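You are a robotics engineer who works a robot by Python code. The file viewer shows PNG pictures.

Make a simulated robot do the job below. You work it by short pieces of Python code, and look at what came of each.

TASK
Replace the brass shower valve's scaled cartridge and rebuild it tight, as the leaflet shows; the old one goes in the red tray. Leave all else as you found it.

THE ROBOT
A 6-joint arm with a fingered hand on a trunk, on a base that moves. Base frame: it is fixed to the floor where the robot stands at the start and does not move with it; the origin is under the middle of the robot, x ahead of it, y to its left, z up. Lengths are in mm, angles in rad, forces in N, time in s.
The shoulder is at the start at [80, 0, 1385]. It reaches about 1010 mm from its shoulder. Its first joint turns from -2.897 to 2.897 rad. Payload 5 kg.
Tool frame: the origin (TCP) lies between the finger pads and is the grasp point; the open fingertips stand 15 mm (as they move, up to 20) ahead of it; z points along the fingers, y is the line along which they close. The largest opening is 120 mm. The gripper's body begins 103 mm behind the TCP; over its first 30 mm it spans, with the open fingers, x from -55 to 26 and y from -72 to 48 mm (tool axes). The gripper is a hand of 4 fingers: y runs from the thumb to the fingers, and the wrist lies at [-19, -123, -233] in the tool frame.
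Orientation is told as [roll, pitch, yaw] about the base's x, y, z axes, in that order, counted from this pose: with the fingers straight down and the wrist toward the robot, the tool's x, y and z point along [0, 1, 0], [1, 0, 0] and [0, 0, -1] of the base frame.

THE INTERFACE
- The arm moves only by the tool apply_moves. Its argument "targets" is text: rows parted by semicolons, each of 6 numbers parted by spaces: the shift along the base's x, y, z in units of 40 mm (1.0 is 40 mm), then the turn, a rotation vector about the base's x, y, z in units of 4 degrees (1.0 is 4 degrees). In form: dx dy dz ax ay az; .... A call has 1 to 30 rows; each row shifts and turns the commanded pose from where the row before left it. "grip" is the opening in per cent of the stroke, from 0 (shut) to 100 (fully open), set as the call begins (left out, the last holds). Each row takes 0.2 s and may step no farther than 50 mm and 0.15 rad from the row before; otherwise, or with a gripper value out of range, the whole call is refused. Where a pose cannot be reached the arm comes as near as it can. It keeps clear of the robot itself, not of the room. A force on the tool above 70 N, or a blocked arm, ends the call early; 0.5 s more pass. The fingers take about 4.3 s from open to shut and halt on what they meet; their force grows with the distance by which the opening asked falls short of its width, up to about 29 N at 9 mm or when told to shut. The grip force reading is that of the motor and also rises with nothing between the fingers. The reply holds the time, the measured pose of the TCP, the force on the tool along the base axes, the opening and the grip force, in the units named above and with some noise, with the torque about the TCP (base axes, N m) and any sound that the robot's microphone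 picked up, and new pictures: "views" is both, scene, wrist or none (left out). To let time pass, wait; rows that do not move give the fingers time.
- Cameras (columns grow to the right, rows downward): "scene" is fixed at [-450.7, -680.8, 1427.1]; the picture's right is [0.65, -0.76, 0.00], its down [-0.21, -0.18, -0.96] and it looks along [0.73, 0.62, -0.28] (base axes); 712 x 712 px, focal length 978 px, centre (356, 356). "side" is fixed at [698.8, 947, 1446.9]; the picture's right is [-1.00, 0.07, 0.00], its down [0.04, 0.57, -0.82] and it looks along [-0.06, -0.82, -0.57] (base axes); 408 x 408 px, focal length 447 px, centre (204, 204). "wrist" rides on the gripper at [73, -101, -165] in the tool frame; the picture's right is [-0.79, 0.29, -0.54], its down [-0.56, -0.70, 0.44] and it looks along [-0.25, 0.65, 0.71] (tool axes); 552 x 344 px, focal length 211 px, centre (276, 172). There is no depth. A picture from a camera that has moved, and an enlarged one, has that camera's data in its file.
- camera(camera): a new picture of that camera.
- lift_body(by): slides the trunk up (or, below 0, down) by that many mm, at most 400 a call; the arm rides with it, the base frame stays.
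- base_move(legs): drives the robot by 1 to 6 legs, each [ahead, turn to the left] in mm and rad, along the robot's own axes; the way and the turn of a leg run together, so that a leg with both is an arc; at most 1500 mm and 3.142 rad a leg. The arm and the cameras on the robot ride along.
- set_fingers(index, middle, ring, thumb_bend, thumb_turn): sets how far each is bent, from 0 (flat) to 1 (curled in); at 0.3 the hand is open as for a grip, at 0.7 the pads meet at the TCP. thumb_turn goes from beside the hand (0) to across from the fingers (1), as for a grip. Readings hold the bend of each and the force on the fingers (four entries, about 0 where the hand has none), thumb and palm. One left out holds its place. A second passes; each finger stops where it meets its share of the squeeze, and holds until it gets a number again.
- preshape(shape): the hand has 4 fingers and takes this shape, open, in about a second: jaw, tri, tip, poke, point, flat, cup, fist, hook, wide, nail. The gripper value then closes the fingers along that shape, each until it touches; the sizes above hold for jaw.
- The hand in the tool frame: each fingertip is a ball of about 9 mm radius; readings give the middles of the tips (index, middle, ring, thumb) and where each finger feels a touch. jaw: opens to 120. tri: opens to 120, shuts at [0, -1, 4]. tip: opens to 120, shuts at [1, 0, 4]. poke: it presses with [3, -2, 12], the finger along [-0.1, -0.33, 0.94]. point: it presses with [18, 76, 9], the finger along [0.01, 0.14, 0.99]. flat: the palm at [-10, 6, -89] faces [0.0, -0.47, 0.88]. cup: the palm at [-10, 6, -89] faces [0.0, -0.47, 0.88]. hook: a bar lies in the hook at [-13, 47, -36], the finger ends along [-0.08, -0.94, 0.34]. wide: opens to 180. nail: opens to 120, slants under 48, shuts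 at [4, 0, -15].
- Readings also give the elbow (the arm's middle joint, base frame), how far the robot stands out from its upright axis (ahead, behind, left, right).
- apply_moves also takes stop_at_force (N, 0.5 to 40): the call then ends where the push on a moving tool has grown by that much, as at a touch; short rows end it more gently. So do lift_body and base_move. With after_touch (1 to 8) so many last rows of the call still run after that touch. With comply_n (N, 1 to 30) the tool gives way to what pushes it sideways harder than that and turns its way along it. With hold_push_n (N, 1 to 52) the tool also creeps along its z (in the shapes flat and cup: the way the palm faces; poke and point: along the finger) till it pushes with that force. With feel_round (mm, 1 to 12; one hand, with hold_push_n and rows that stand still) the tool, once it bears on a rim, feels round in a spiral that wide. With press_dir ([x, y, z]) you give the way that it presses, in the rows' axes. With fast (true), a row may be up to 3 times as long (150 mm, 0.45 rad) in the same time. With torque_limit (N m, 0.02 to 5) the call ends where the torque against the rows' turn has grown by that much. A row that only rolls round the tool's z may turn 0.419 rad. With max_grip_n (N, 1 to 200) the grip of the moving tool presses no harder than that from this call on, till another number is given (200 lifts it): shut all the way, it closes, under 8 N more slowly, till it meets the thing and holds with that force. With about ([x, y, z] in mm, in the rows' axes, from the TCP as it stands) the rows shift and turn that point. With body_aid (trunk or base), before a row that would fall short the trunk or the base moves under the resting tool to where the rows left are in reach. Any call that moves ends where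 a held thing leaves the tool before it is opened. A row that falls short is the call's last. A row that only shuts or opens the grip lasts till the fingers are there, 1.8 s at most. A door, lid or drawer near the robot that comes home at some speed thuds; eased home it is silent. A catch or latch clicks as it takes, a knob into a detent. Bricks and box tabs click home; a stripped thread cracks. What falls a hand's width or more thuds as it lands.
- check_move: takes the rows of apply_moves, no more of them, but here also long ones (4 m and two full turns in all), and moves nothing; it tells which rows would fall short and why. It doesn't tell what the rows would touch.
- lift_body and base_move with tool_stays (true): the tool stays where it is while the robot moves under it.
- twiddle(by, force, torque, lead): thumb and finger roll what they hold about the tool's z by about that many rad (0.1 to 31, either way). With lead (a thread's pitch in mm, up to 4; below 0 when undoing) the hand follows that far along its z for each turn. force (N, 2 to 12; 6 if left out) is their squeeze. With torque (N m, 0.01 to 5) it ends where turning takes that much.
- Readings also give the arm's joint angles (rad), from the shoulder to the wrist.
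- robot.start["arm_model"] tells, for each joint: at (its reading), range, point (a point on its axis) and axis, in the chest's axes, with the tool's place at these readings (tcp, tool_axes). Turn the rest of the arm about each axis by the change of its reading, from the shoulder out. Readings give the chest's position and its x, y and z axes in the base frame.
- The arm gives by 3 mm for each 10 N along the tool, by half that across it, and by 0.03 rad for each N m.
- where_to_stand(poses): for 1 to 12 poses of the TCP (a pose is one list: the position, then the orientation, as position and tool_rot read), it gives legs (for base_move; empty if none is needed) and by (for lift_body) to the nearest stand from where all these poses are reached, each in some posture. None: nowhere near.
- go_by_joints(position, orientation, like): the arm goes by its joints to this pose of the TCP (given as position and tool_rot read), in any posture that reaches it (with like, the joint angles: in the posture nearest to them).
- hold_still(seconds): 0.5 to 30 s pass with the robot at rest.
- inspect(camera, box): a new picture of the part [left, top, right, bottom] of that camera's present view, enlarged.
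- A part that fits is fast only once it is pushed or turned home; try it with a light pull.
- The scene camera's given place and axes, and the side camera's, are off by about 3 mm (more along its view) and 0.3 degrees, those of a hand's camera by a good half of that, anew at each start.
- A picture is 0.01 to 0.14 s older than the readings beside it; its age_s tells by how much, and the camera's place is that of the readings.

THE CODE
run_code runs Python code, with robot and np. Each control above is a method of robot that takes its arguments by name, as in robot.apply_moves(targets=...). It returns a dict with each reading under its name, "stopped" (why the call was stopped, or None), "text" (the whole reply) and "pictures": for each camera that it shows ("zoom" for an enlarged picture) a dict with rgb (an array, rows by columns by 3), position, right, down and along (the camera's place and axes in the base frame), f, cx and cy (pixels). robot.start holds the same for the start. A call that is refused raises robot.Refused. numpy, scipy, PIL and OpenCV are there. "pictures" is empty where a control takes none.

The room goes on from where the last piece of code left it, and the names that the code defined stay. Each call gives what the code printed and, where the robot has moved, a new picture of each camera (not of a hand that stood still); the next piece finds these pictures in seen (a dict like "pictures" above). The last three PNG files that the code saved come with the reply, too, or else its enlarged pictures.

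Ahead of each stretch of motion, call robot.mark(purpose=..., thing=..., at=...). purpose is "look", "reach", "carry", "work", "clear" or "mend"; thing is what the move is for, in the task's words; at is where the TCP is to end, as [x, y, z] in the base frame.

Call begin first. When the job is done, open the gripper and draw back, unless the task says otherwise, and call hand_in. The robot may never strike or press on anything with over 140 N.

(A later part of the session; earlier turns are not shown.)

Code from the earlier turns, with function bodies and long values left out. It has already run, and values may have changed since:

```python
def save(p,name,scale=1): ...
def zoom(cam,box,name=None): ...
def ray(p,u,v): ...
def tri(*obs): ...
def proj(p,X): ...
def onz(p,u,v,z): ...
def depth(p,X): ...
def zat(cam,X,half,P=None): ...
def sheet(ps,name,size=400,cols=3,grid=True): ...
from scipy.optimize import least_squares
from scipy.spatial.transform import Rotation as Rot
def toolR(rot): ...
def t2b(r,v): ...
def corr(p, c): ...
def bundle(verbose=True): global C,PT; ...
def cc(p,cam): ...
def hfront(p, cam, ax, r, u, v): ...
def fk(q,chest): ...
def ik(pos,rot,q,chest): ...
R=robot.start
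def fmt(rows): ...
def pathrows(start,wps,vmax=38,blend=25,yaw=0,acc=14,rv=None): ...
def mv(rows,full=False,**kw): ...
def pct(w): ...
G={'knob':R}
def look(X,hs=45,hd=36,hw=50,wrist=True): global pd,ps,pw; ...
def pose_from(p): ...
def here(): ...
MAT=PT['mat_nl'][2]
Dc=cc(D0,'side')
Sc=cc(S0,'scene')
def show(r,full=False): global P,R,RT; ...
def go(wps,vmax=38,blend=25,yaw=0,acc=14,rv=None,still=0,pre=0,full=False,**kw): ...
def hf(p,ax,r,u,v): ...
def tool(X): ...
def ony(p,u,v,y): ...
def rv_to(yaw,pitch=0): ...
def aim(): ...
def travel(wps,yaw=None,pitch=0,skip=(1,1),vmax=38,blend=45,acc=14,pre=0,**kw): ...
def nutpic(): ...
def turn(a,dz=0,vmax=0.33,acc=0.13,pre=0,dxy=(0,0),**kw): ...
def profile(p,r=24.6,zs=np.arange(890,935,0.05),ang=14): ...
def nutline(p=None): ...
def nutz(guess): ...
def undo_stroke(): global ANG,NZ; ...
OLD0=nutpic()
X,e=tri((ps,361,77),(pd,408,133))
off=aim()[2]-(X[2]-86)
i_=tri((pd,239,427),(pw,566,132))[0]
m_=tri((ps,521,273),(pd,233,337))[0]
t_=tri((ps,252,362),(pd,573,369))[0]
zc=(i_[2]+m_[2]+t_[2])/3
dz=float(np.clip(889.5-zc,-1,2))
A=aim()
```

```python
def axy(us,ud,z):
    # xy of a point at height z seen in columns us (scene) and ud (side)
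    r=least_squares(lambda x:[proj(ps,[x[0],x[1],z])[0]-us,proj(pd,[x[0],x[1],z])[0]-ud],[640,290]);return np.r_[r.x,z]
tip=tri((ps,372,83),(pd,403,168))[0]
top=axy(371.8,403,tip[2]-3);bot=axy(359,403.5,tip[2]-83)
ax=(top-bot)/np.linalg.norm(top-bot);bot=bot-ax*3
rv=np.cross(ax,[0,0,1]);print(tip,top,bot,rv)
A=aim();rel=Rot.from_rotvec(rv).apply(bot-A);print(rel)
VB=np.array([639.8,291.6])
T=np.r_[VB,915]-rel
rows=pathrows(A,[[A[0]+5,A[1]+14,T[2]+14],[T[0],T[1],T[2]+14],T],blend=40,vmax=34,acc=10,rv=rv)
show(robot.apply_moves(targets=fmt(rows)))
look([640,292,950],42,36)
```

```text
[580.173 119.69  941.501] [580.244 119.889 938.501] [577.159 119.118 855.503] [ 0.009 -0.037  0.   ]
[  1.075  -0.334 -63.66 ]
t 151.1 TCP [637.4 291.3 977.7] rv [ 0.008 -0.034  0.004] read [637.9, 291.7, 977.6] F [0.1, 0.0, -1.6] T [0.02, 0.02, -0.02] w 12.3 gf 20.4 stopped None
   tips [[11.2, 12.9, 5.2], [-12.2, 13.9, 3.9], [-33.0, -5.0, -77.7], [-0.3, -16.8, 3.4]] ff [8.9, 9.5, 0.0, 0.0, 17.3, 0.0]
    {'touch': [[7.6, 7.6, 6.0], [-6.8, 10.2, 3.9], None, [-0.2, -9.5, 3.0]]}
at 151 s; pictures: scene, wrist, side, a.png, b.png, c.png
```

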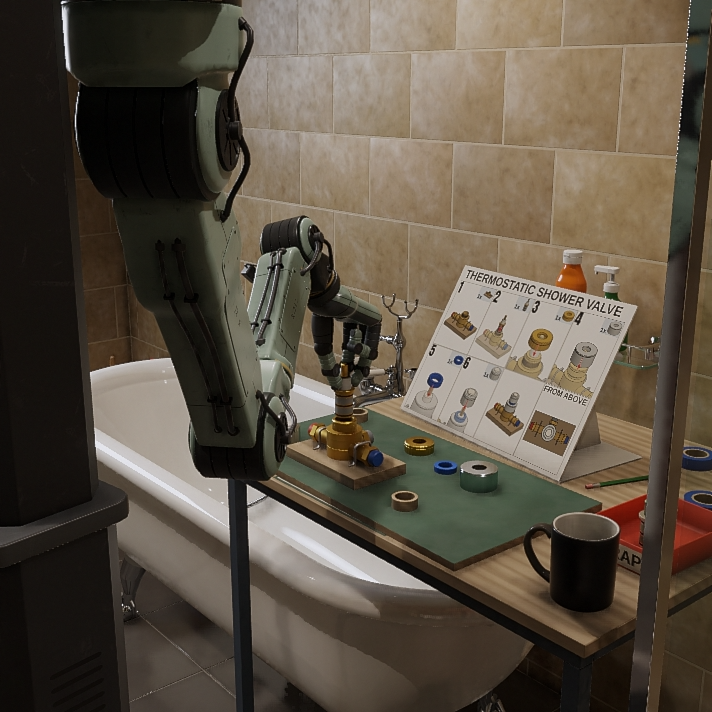

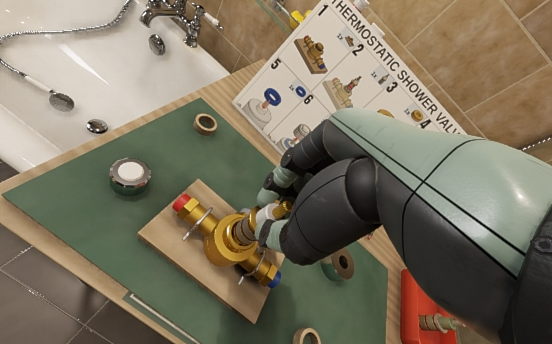

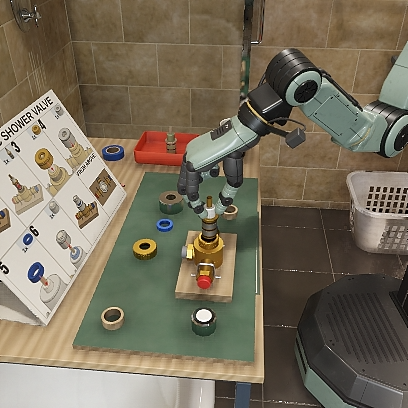

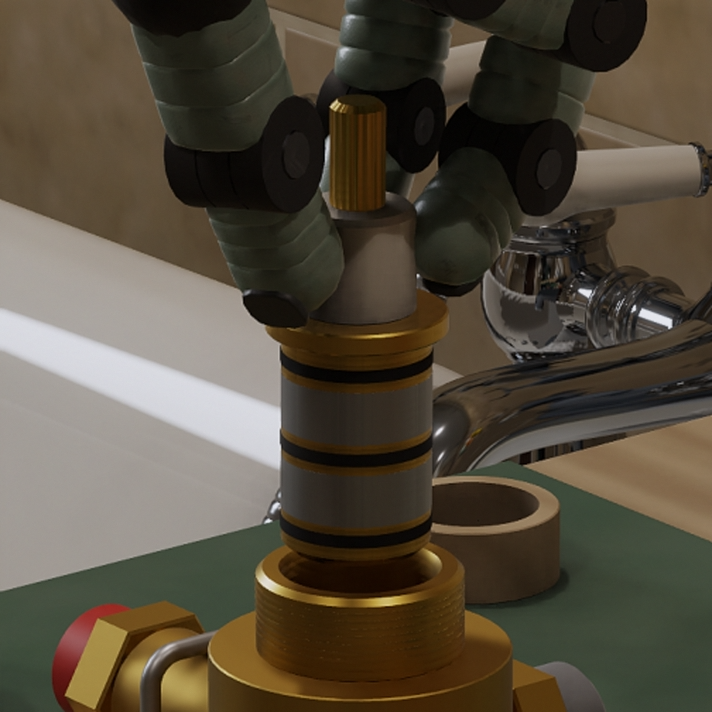

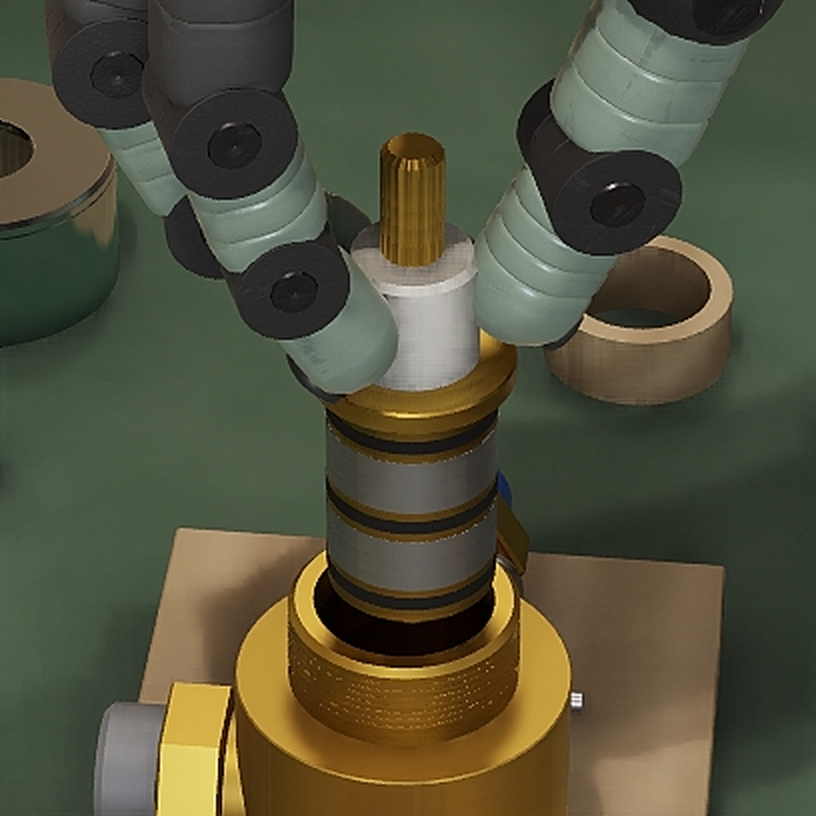

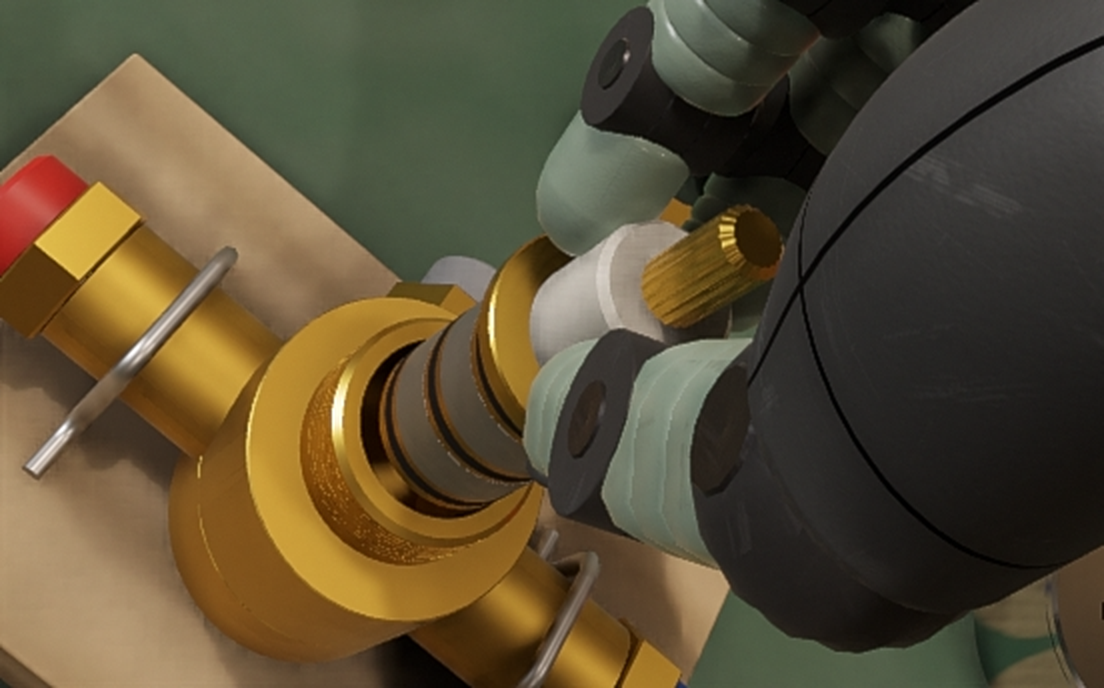

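```python
tip=tri((ps,358,101),(pd,412,146))[0]
top=axy(357.8,412.5,tip[2]-3);bot=axy(356.2,411.5,tip[2]-80);bore=axy(360.3,405,909)
print(tip,top,bot,bore)
d=(bore-bot)[:2]
robot.mark(purpose='work',thing='new cartridge',at=[639.5,291.6,930])
mv([[d[0]*0.7,d[1]*0.7,-1.5],[d[0]*0.3,d[1]*0.3,-2]]+[[0,0,-3]]*4+[[0,0,-4]]*7,stop_at_force=15)
look([640,292,925],36,30)
```

```text
[639.165 290.779 999.843] [639.234 291.064 996.843] [638.762 291.467 919.843] [639.752 291.384 909.   ]
t 154.0 TCP [639.2 292.6 938.1] rv [ 0.011 -0.04   0.006] read [638.9, 291.4, 938.4] F [-0.9, -0.1, 5.1] T [-0.01, 0.02, 0.01] w 12.3 gf 20.3 stopped None
   tips [[12.2, 12.3, 4.8], [-12.2, 13.9, 3.9], [-33.0, -5.0, -77.7], [-1.0, -18.0, 2.6]] ff [7.8, 9.6, 0.0, 0.1, 19.2, 0.0]
    {'touch': [[7.4, 7.9, 3.4], [-8.5, 9.7, 3.9], None, [-0.6, -9.5, 3.2]]}
at 154 s; pictures: scene, wrist, side, a.png, b.png, c.png
```

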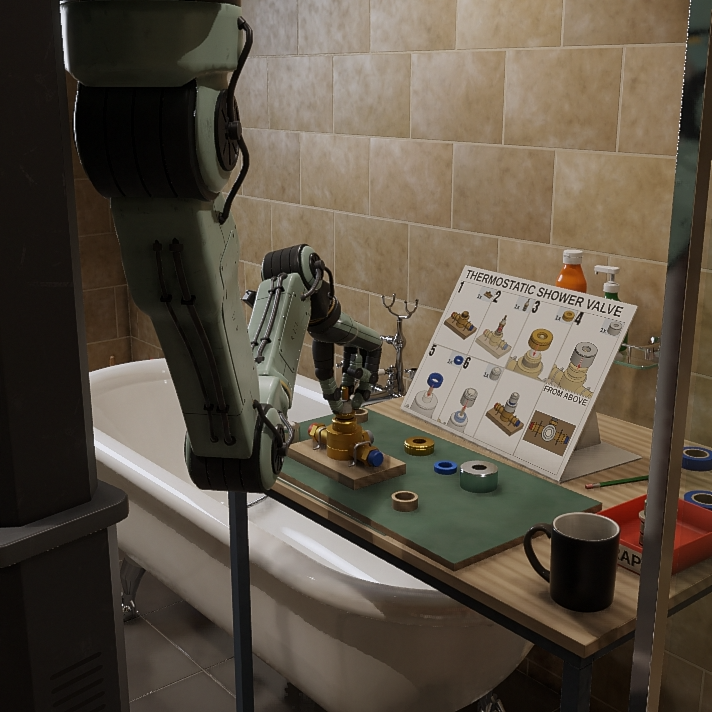

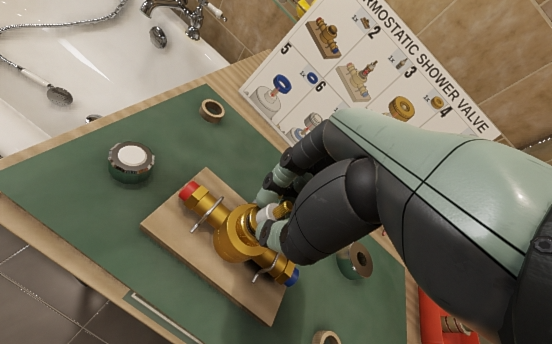

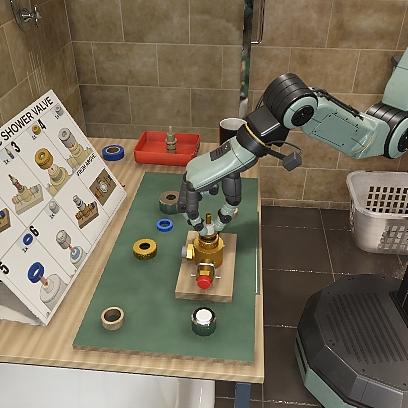

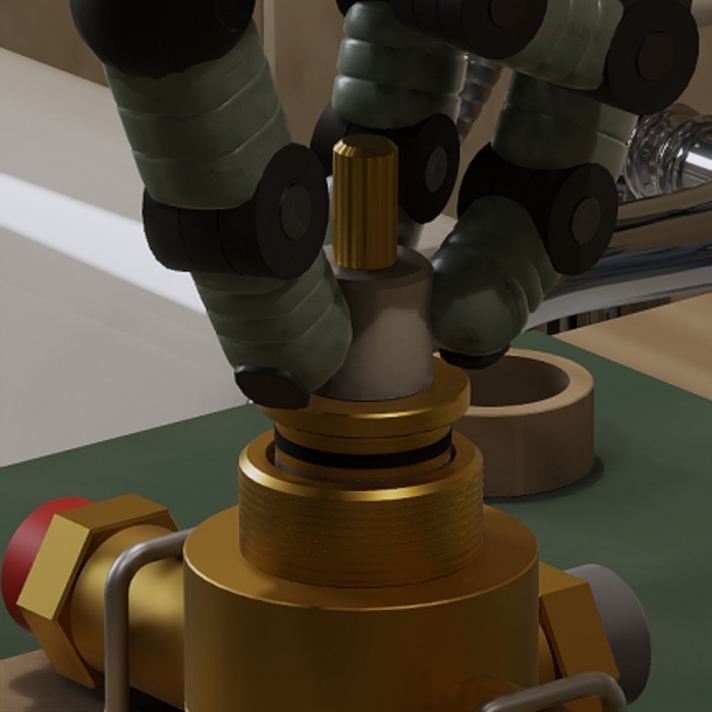

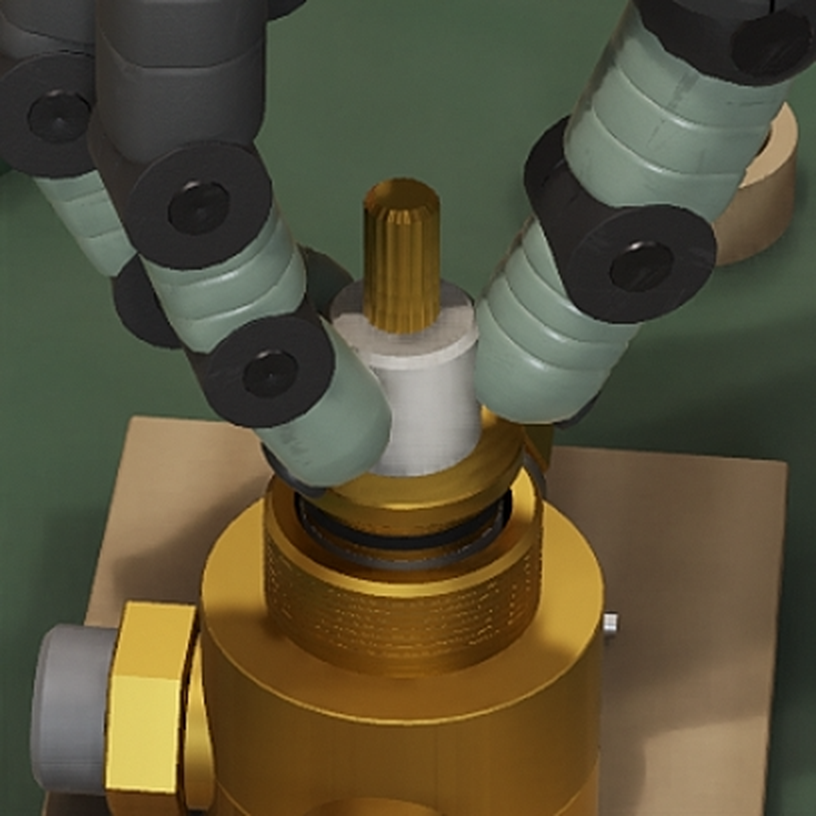

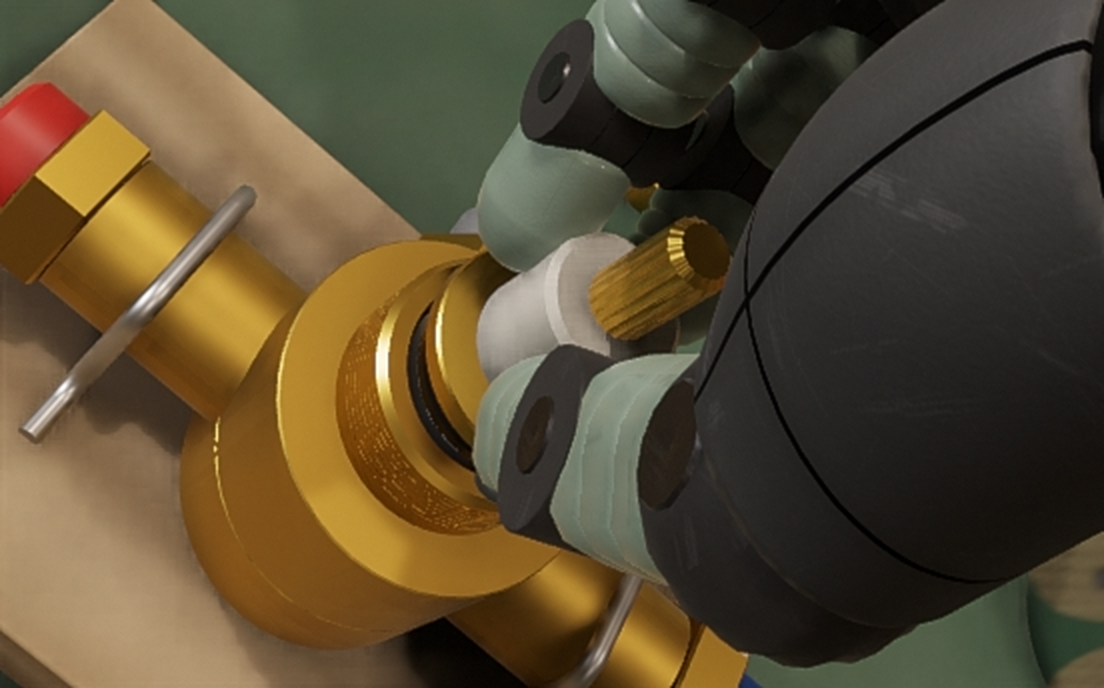

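```python
mv([[0,0.1,-2]]*4+[[0,0,-1.2]]*7,stop_at_force=14)
look([640,292,925],36,30,wrist=False)
sheet([OLD0,nutpic()],'c.png',500,2)
```

```text
t 156.6 TCP [638.4 291.8 928.5] rv [ 0.013 -0.045  0.006] read [638.1, 292.5, 928.3] F [-2.8, -1.3, 19.5] T [-0.02, 0.07, 0.0] w 12.4 gf 19.5 stopped None
   tips [[12.0, 11.1, 3.9], [-12.2, 13.9, 3.9], [-33.0, -5.0, -77.7], [-1.0, -18.0, 2.6]] ff [8.8, 11.3, 0.1, 0.1, 22.7, 0.0]
    {'touch': [[6.0, 6.8, 4.5], [-7.8, 9.5, 3.2], None, [-0.7, -10.0, 2.2]], 'heard': 'snap'}
at 157 s; pictures: scene, wrist, side, a.png, b.png, c.png
```

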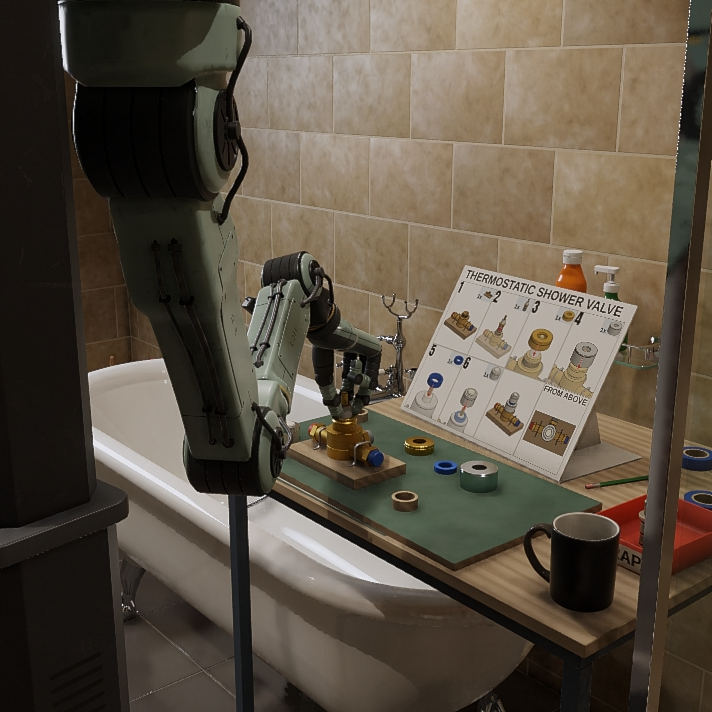

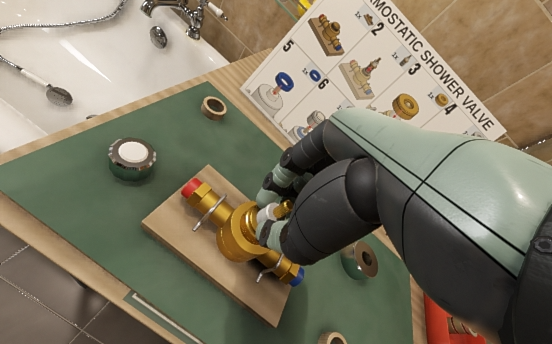

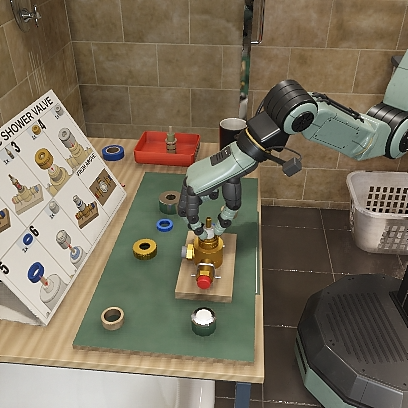

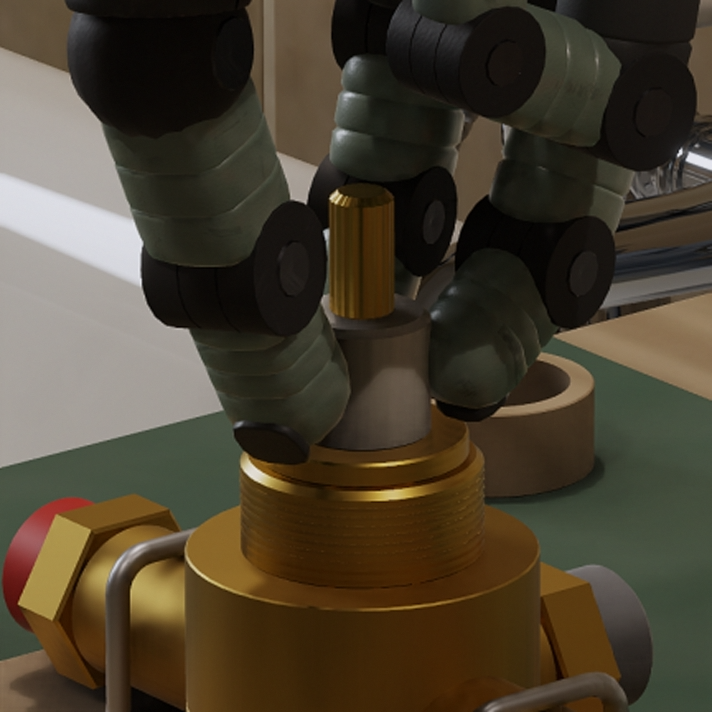

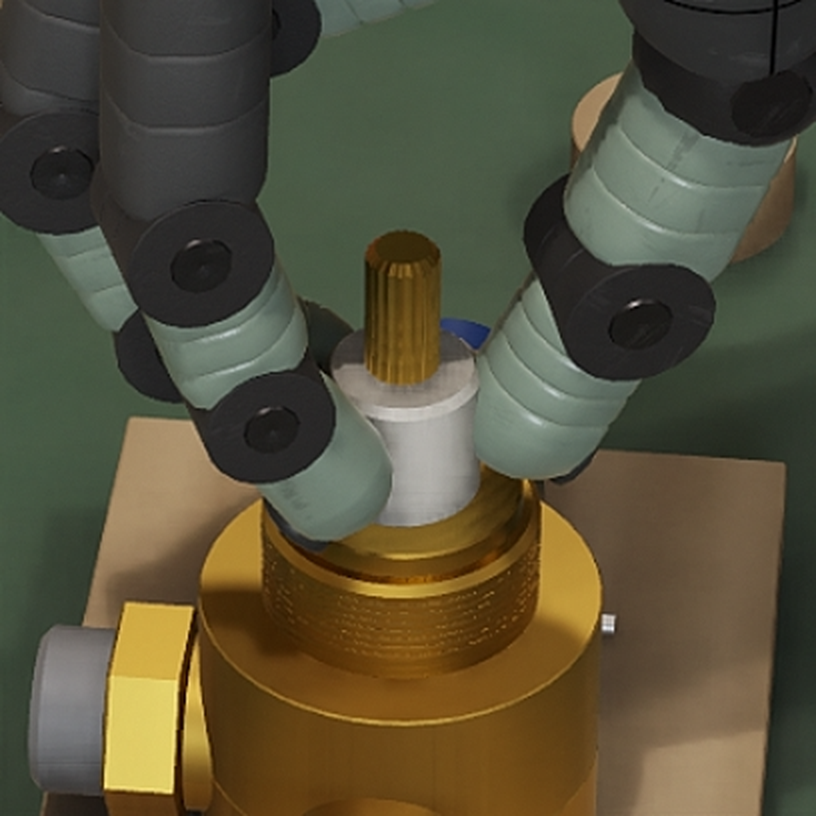

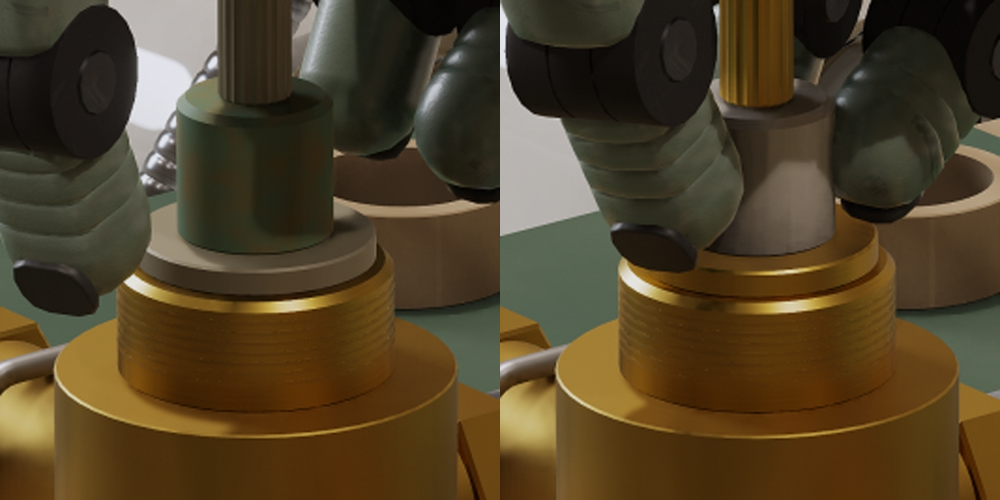

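```python
print(aim())
mv([[0,0,3],[0,0,3],[0,0,1.6],[0,0,0],[0,0,0]])
chk=nutpic()
pts=[[767,237,845],[711,82,855],[725,154,838]]
qs=sheet([cc(zat('scene',X,24,Sc),'scene') for X in pts]+[chk],'a.png',500,2)
qd=sheet([cc(zat('side',X,17,Dc),'side') for X in pts]+[cc(zat('side',[660,440,850],17,Dc),'side')],'b.png',500,2)
```

```text
[640.284 292.269 918.482]
t 157.7 TCP [638.9 291.7 929. ] rv [ 0.011 -0.038  0.005] read [637.9, 292.4, 928.8] F [-0.49, 0.1, 7.87] T [-0.04, 0.0, -0.01] w 12.3 gf 20.3 stopped None
   tips [[12.0, 11.1, 3.9], [-12.2, 13.9, 3.9], [-33.0, -5.0, -77.7], [-1.0, -18.0, 2.6]] ff [9.1, 10.4, 0.0, 0.0, 20.2, 0.0]
    {'touch': [[6.8, 8.5, 3.9], [-8.3, 8.9, 4.3], None, [-0.1, -10.0, 3.2]]}
at 158 s; pictures: scene, wrist, side, a.png, b.png
```

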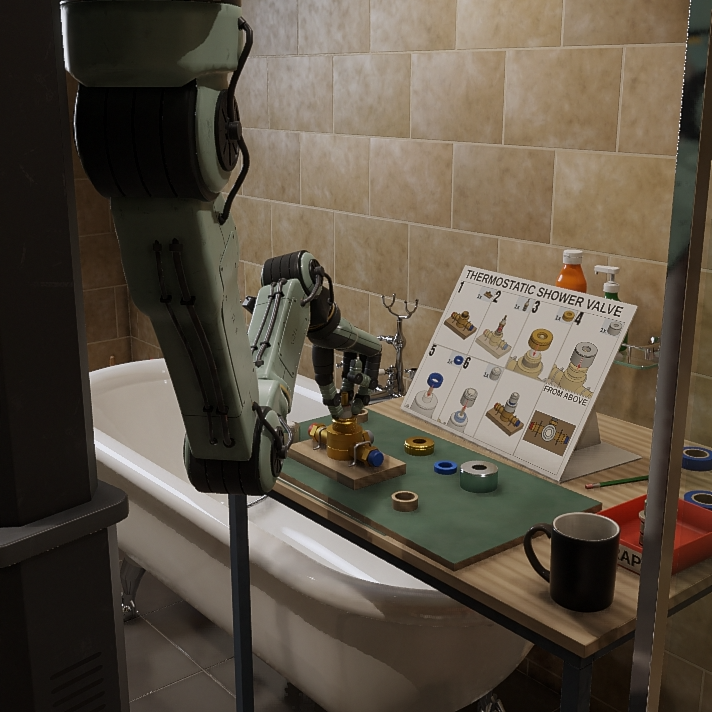

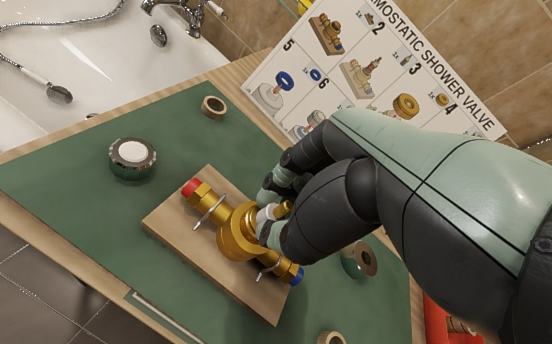

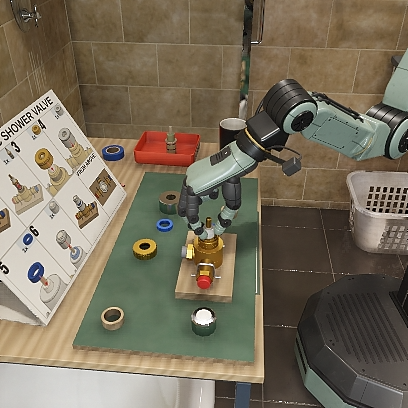

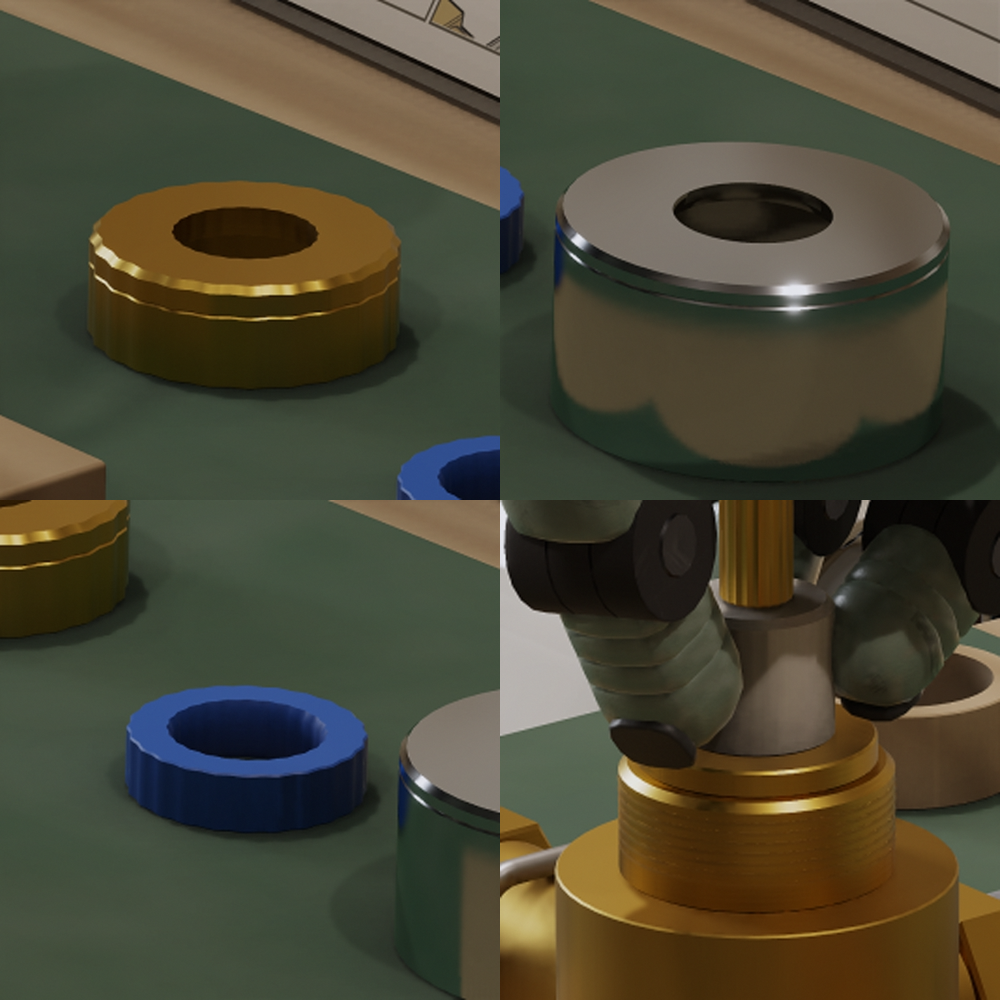

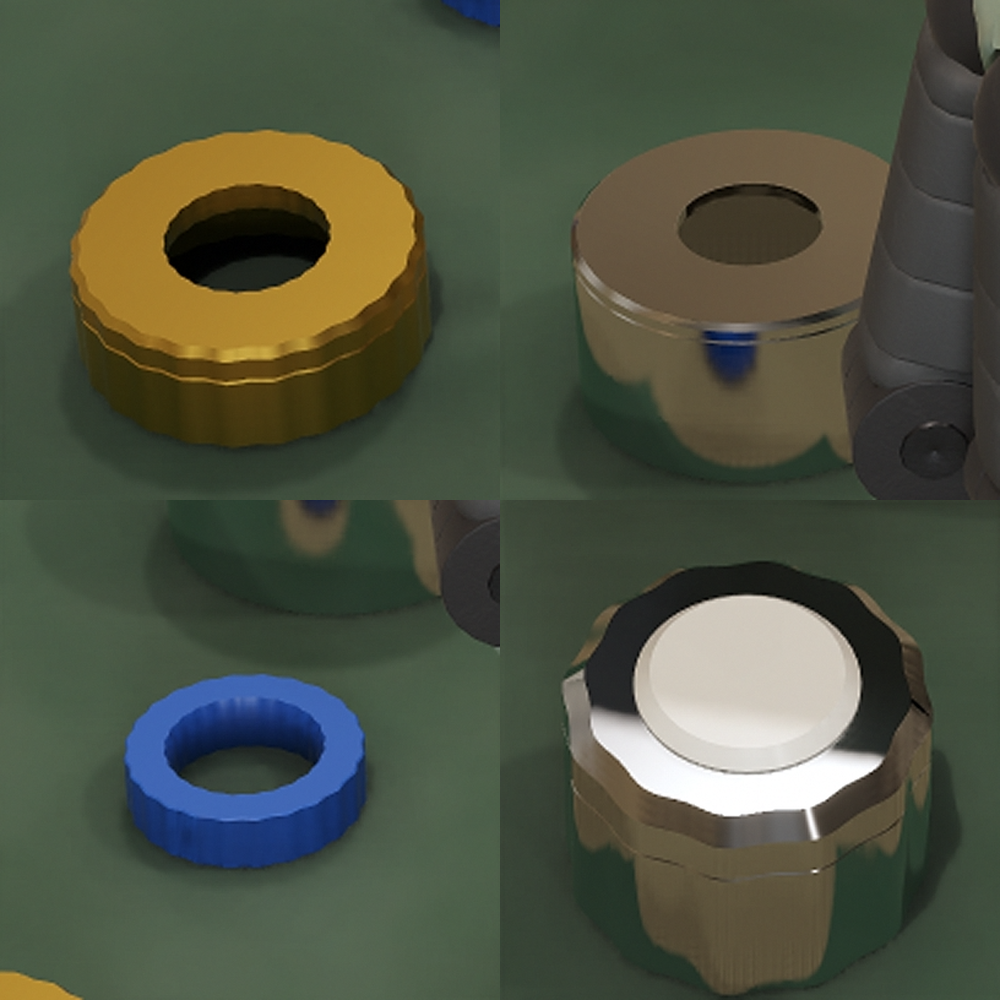

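```python
PN=tri((qs[0],246,233),(qd[0],247,238));PSL=tri((qs[1],753,212),(qd[1],751,224));PR=tri((qs[2],246.5,729),(qd[2],245,746));PK=onz(qd[3],748,673,MAT+30.4)
print(PN,PSL,PR,PK)
PN,PSL,PR=PN[0],PSL[0],PR[0]
mv([[0,0,3],[0,0,2],[0,0,1.3],[0,0,0],[0,0,0]])
sheet([chk,nutpic()],'a.png',500,2)
```

```text
(array([766.491, 237.689, 847.895]), [0.1, 0.1]) (array([710.053,  81.666, 861.137]), [0.0, 0.0]) (array([726.03 , 155.066, 840.456]), [0.08, 0.08]) [659.73  438.642 861.112]
t 158.8 TCP [638.6 292.1 930.4] rv [ 0.009 -0.035  0.005] read [639.7, 291.9, 930.5] F [0.03, 0.69, -3.43] T [0.01, 0.01, 0.04] w 12.2 gf 20.4 stopped None
   tips [[12.4, 12.2, 4.9], [-12.2, 13.9, 3.9], [-33.0, -5.0, -77.7], [-1.0, -18.0, 2.6]] ff [8.5, 9.0, 0.0, 0.1, 17.8, 0.0]
    {'touch': [[7.1, 8.6, 3.8], [-8.3, 8.6, 4.2], None, [0.4, -9.1, 3.4]]}
at 159 s; pictures: scene, wrist, side, a.png
```

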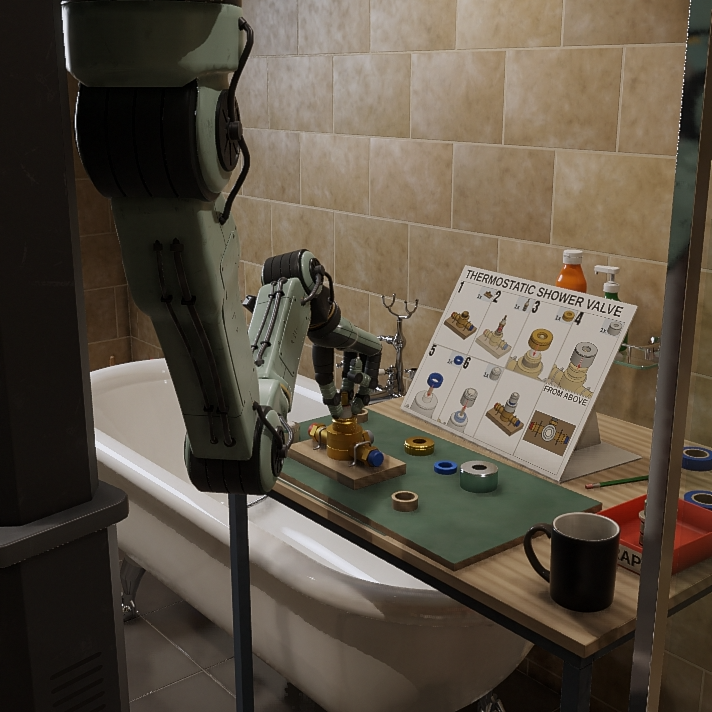

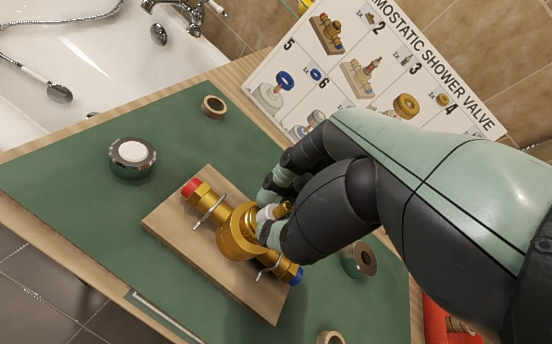

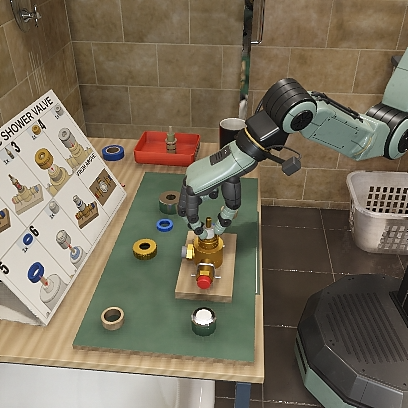

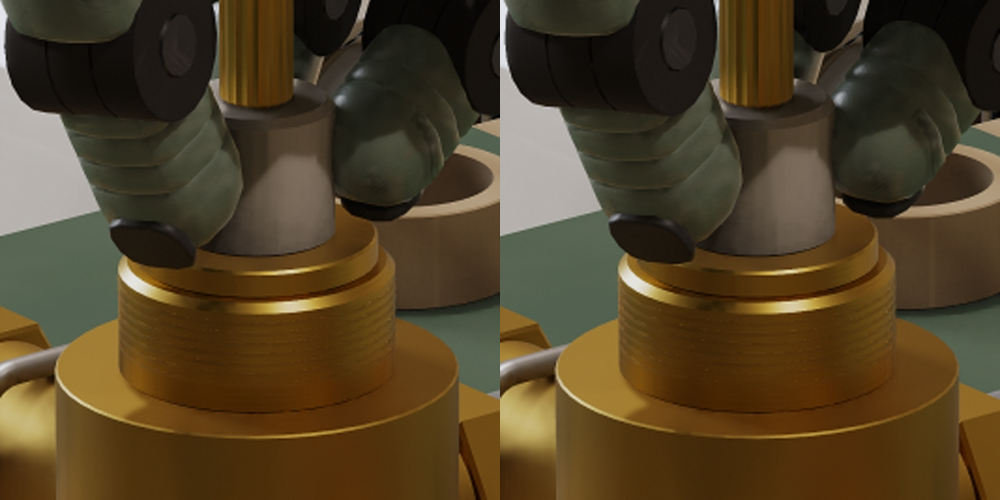

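```python
robot.mark(purpose='clear',thing='new cartridge',at=[640,292,985])
mv([[0,0,0]],grip=pct(30))
A=aim()
robot.mark(purpose='reach',thing='brass nut',at=[767.2,238,848])
travel([[A[0],A[1],992],[767.2,238.0,985],[767.2,238.0,848.2]],yaw=0.9,skip=(2,1),blend=25,vmax=34,grip=pct(56))
look([767,238,845],36,30)
```

```text
t 160.5 TCP [638.6 292.1 931.5] rv [ 0.011 -0.035  0.003] read [639.3, 292.3, 932.6] F [-0.3, -0.07, -1.08] T [0.03, 0.0, 0.01] w 31.7 gf 0.1 stopped None
   tips [[10.9, 23.7, 5.1], [-11.9, 24.8, 4.5], [-32.8, -9.1, -66.3], [0.3, -24.9, 3.1]] ff [0.0, 0.0, 0.0, 0.0, 0.0, 0.1]
t 163.3 TCP [768.4 237.6 847.3] rv [-0.005  0.002  0.892] read [767.5, 238.6, 848.1] F [0.5, 0.7, -0.7] T [0.0, -0.02, -0.03] w 54.5 gf 0.0 stopped None
   tips [[10.2, 36.6, 5.2], [-10.8, 37.2, 4.3], [-33.8, -8.6, -64.6], [0.5, -38.0, 2.0]] ff [0.0, 0.0, 0.1, 0.0, 0.0, 0.0]
at 163 s; pictures: scene, wrist, side, a.png, b.png, c.png
```

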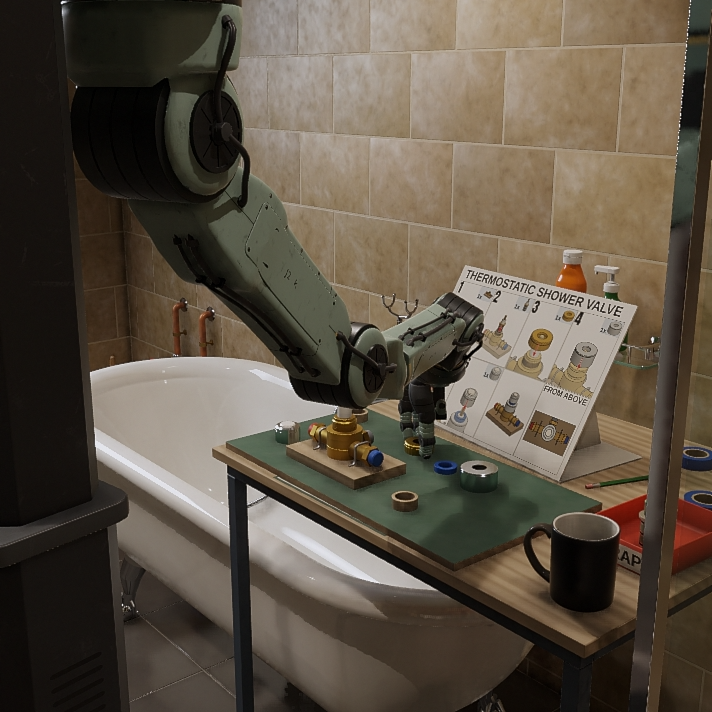

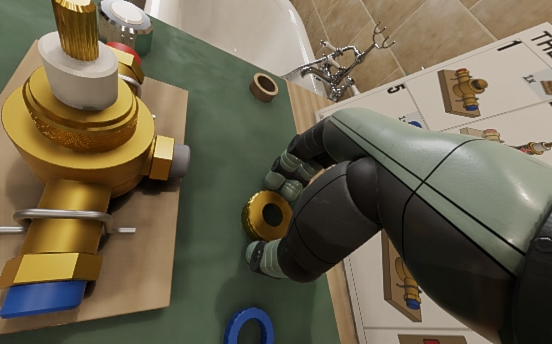

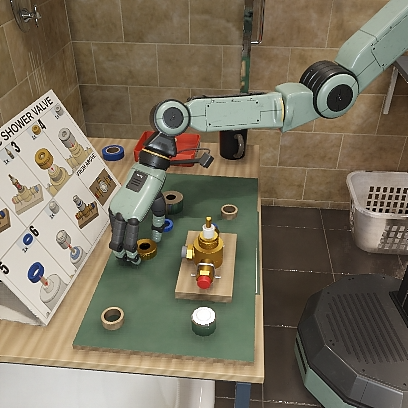

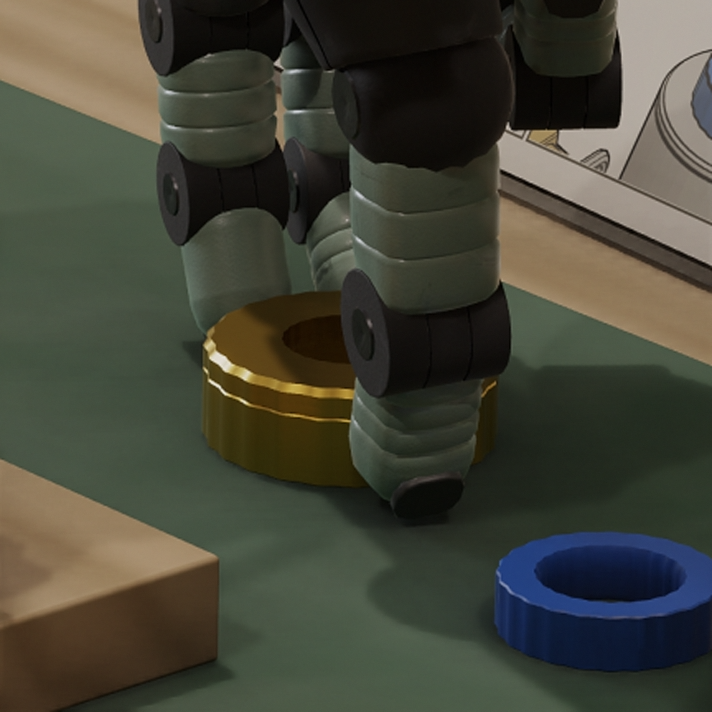

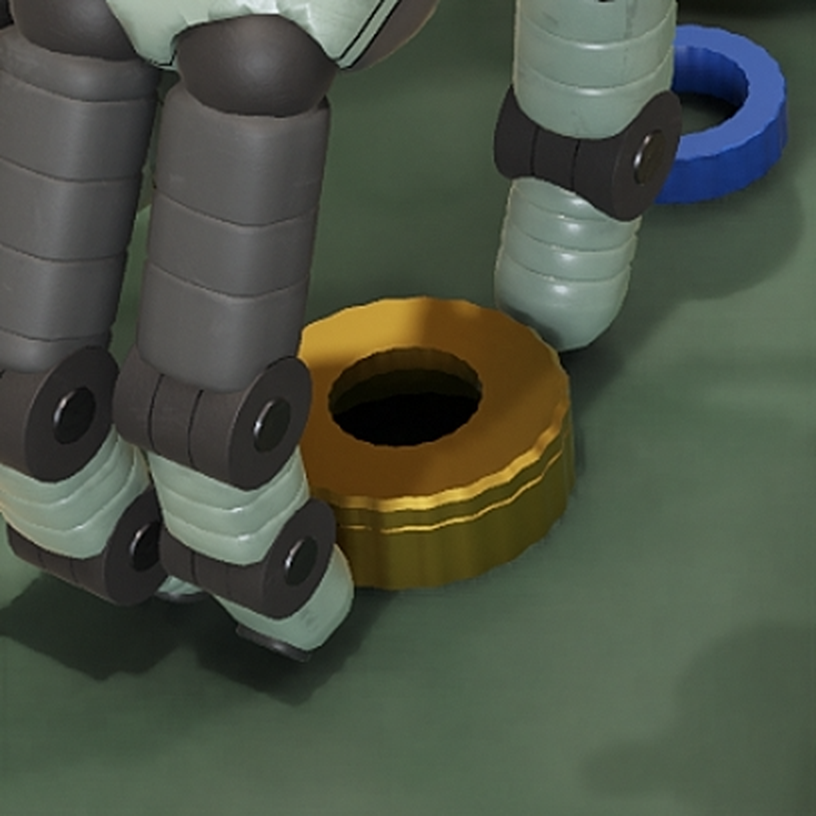

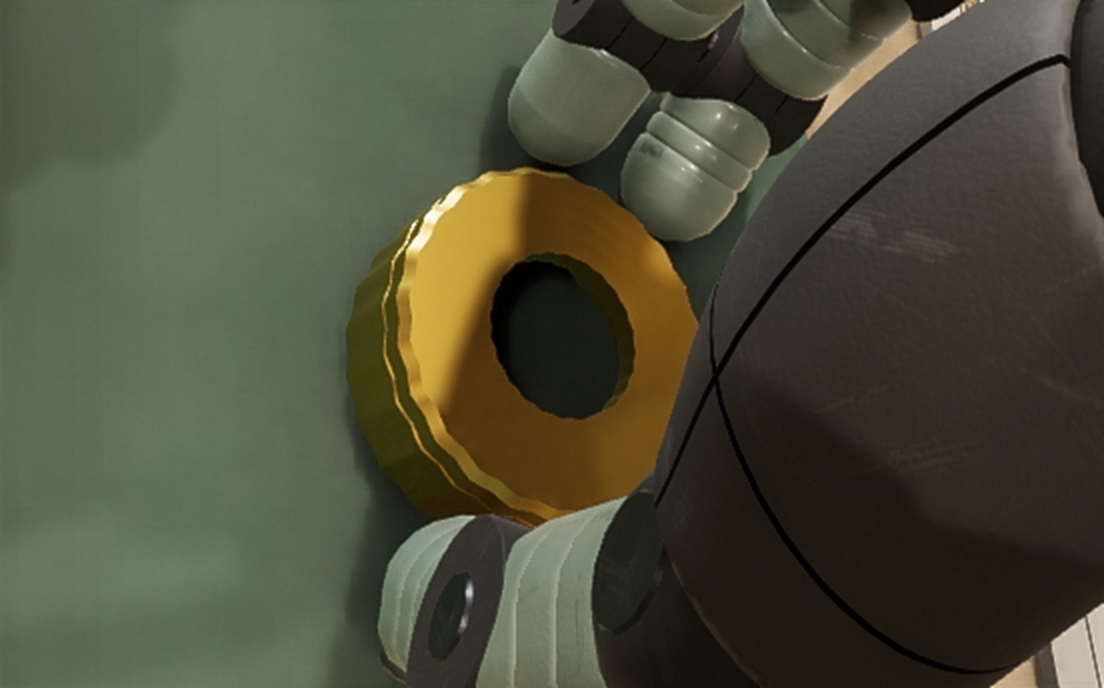

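```python
mv([[0,0,-1.5]],grip=pct(48),max_grip_n=13)
mv([[0,0,0]],grip=0,max_grip_n=13)
robot.mark(purpose='carry',thing='brass nut',at=[639.9,291.7,922])
mv([[0,0,4],[0,0,9],[0,0,9],[0,0,5]])
look([767,238,868],36,30)
```

```text
t 164.0 TCP [767.1 237.9 846.2] rv [-0.003  0.     0.892] read [766.7, 237.5, 847.2] F [0.0, 0.4, 0.4] T [0.04, 0.01, 0.0] w 47.8 gf 4.5 stopped None
   tips [[11.5, 33.0, 4.5], [-10.9, 32.5, 4.2], [-33.6, -7.9, -67.4], [1.3, -28.6, 3.0]] ff [3.2, 2.6, 0.1, 0.0, 4.9, 0.0]
    {'touch': [[10.9, 29.1, 7.6], [-9.1, 25.9, 4.6], None, [0.7, -21.1, 2.6]]}
t 164.7 TCP [768.2 236.9 846.6] rv [-0.004 -0.005  0.901] read [767.1, 237.7, 847.5] F [0.35, 0.42, 1.97] T [0.13, -0.03, 0.0] w 42.5 gf 12.8 stopped None
   tips [[10.8, 30.5, 4.9], [-12.6, 31.6, 4.0], [-33.5, -6.3, -74.9], [0.8, -30.3, 3.6]] ff [7.1, 5.8, 0.0, 0.1, 11.3, 0.0]
    {'touch': [[11.8, 27.6, 8.6], [-9.3, 24.6, 3.5], None, [-0.3, -21.9, 3.2]]}
t 166.0 TCP [767.5 237.9 874.9] rv [-0.004 -0.002  0.899] read [767.1, 238.4, 874.2] F [-0.5, -0.3, -0.5] T [0.01, 0.03, 0.0] w 41.2 gf 13.2 stopped None
   tips [[10.8, 30.5, 4.9], [-12.6, 31.6, 4.0], [-32.1, -6.0, -78.0], [-0.1, -29.8, 2.7]] ff [5.2, 5.8, 0.1, 0.0, 11.6, 0.0]
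    {'touch': [[8.7, 24.8, 5.0], [-9.9, 23.9, 4.1], None, [0.6, -21.3, 2.8]]}
at 166 s; pictures: scene, wrist, side, a.png, b.png, c.png
```

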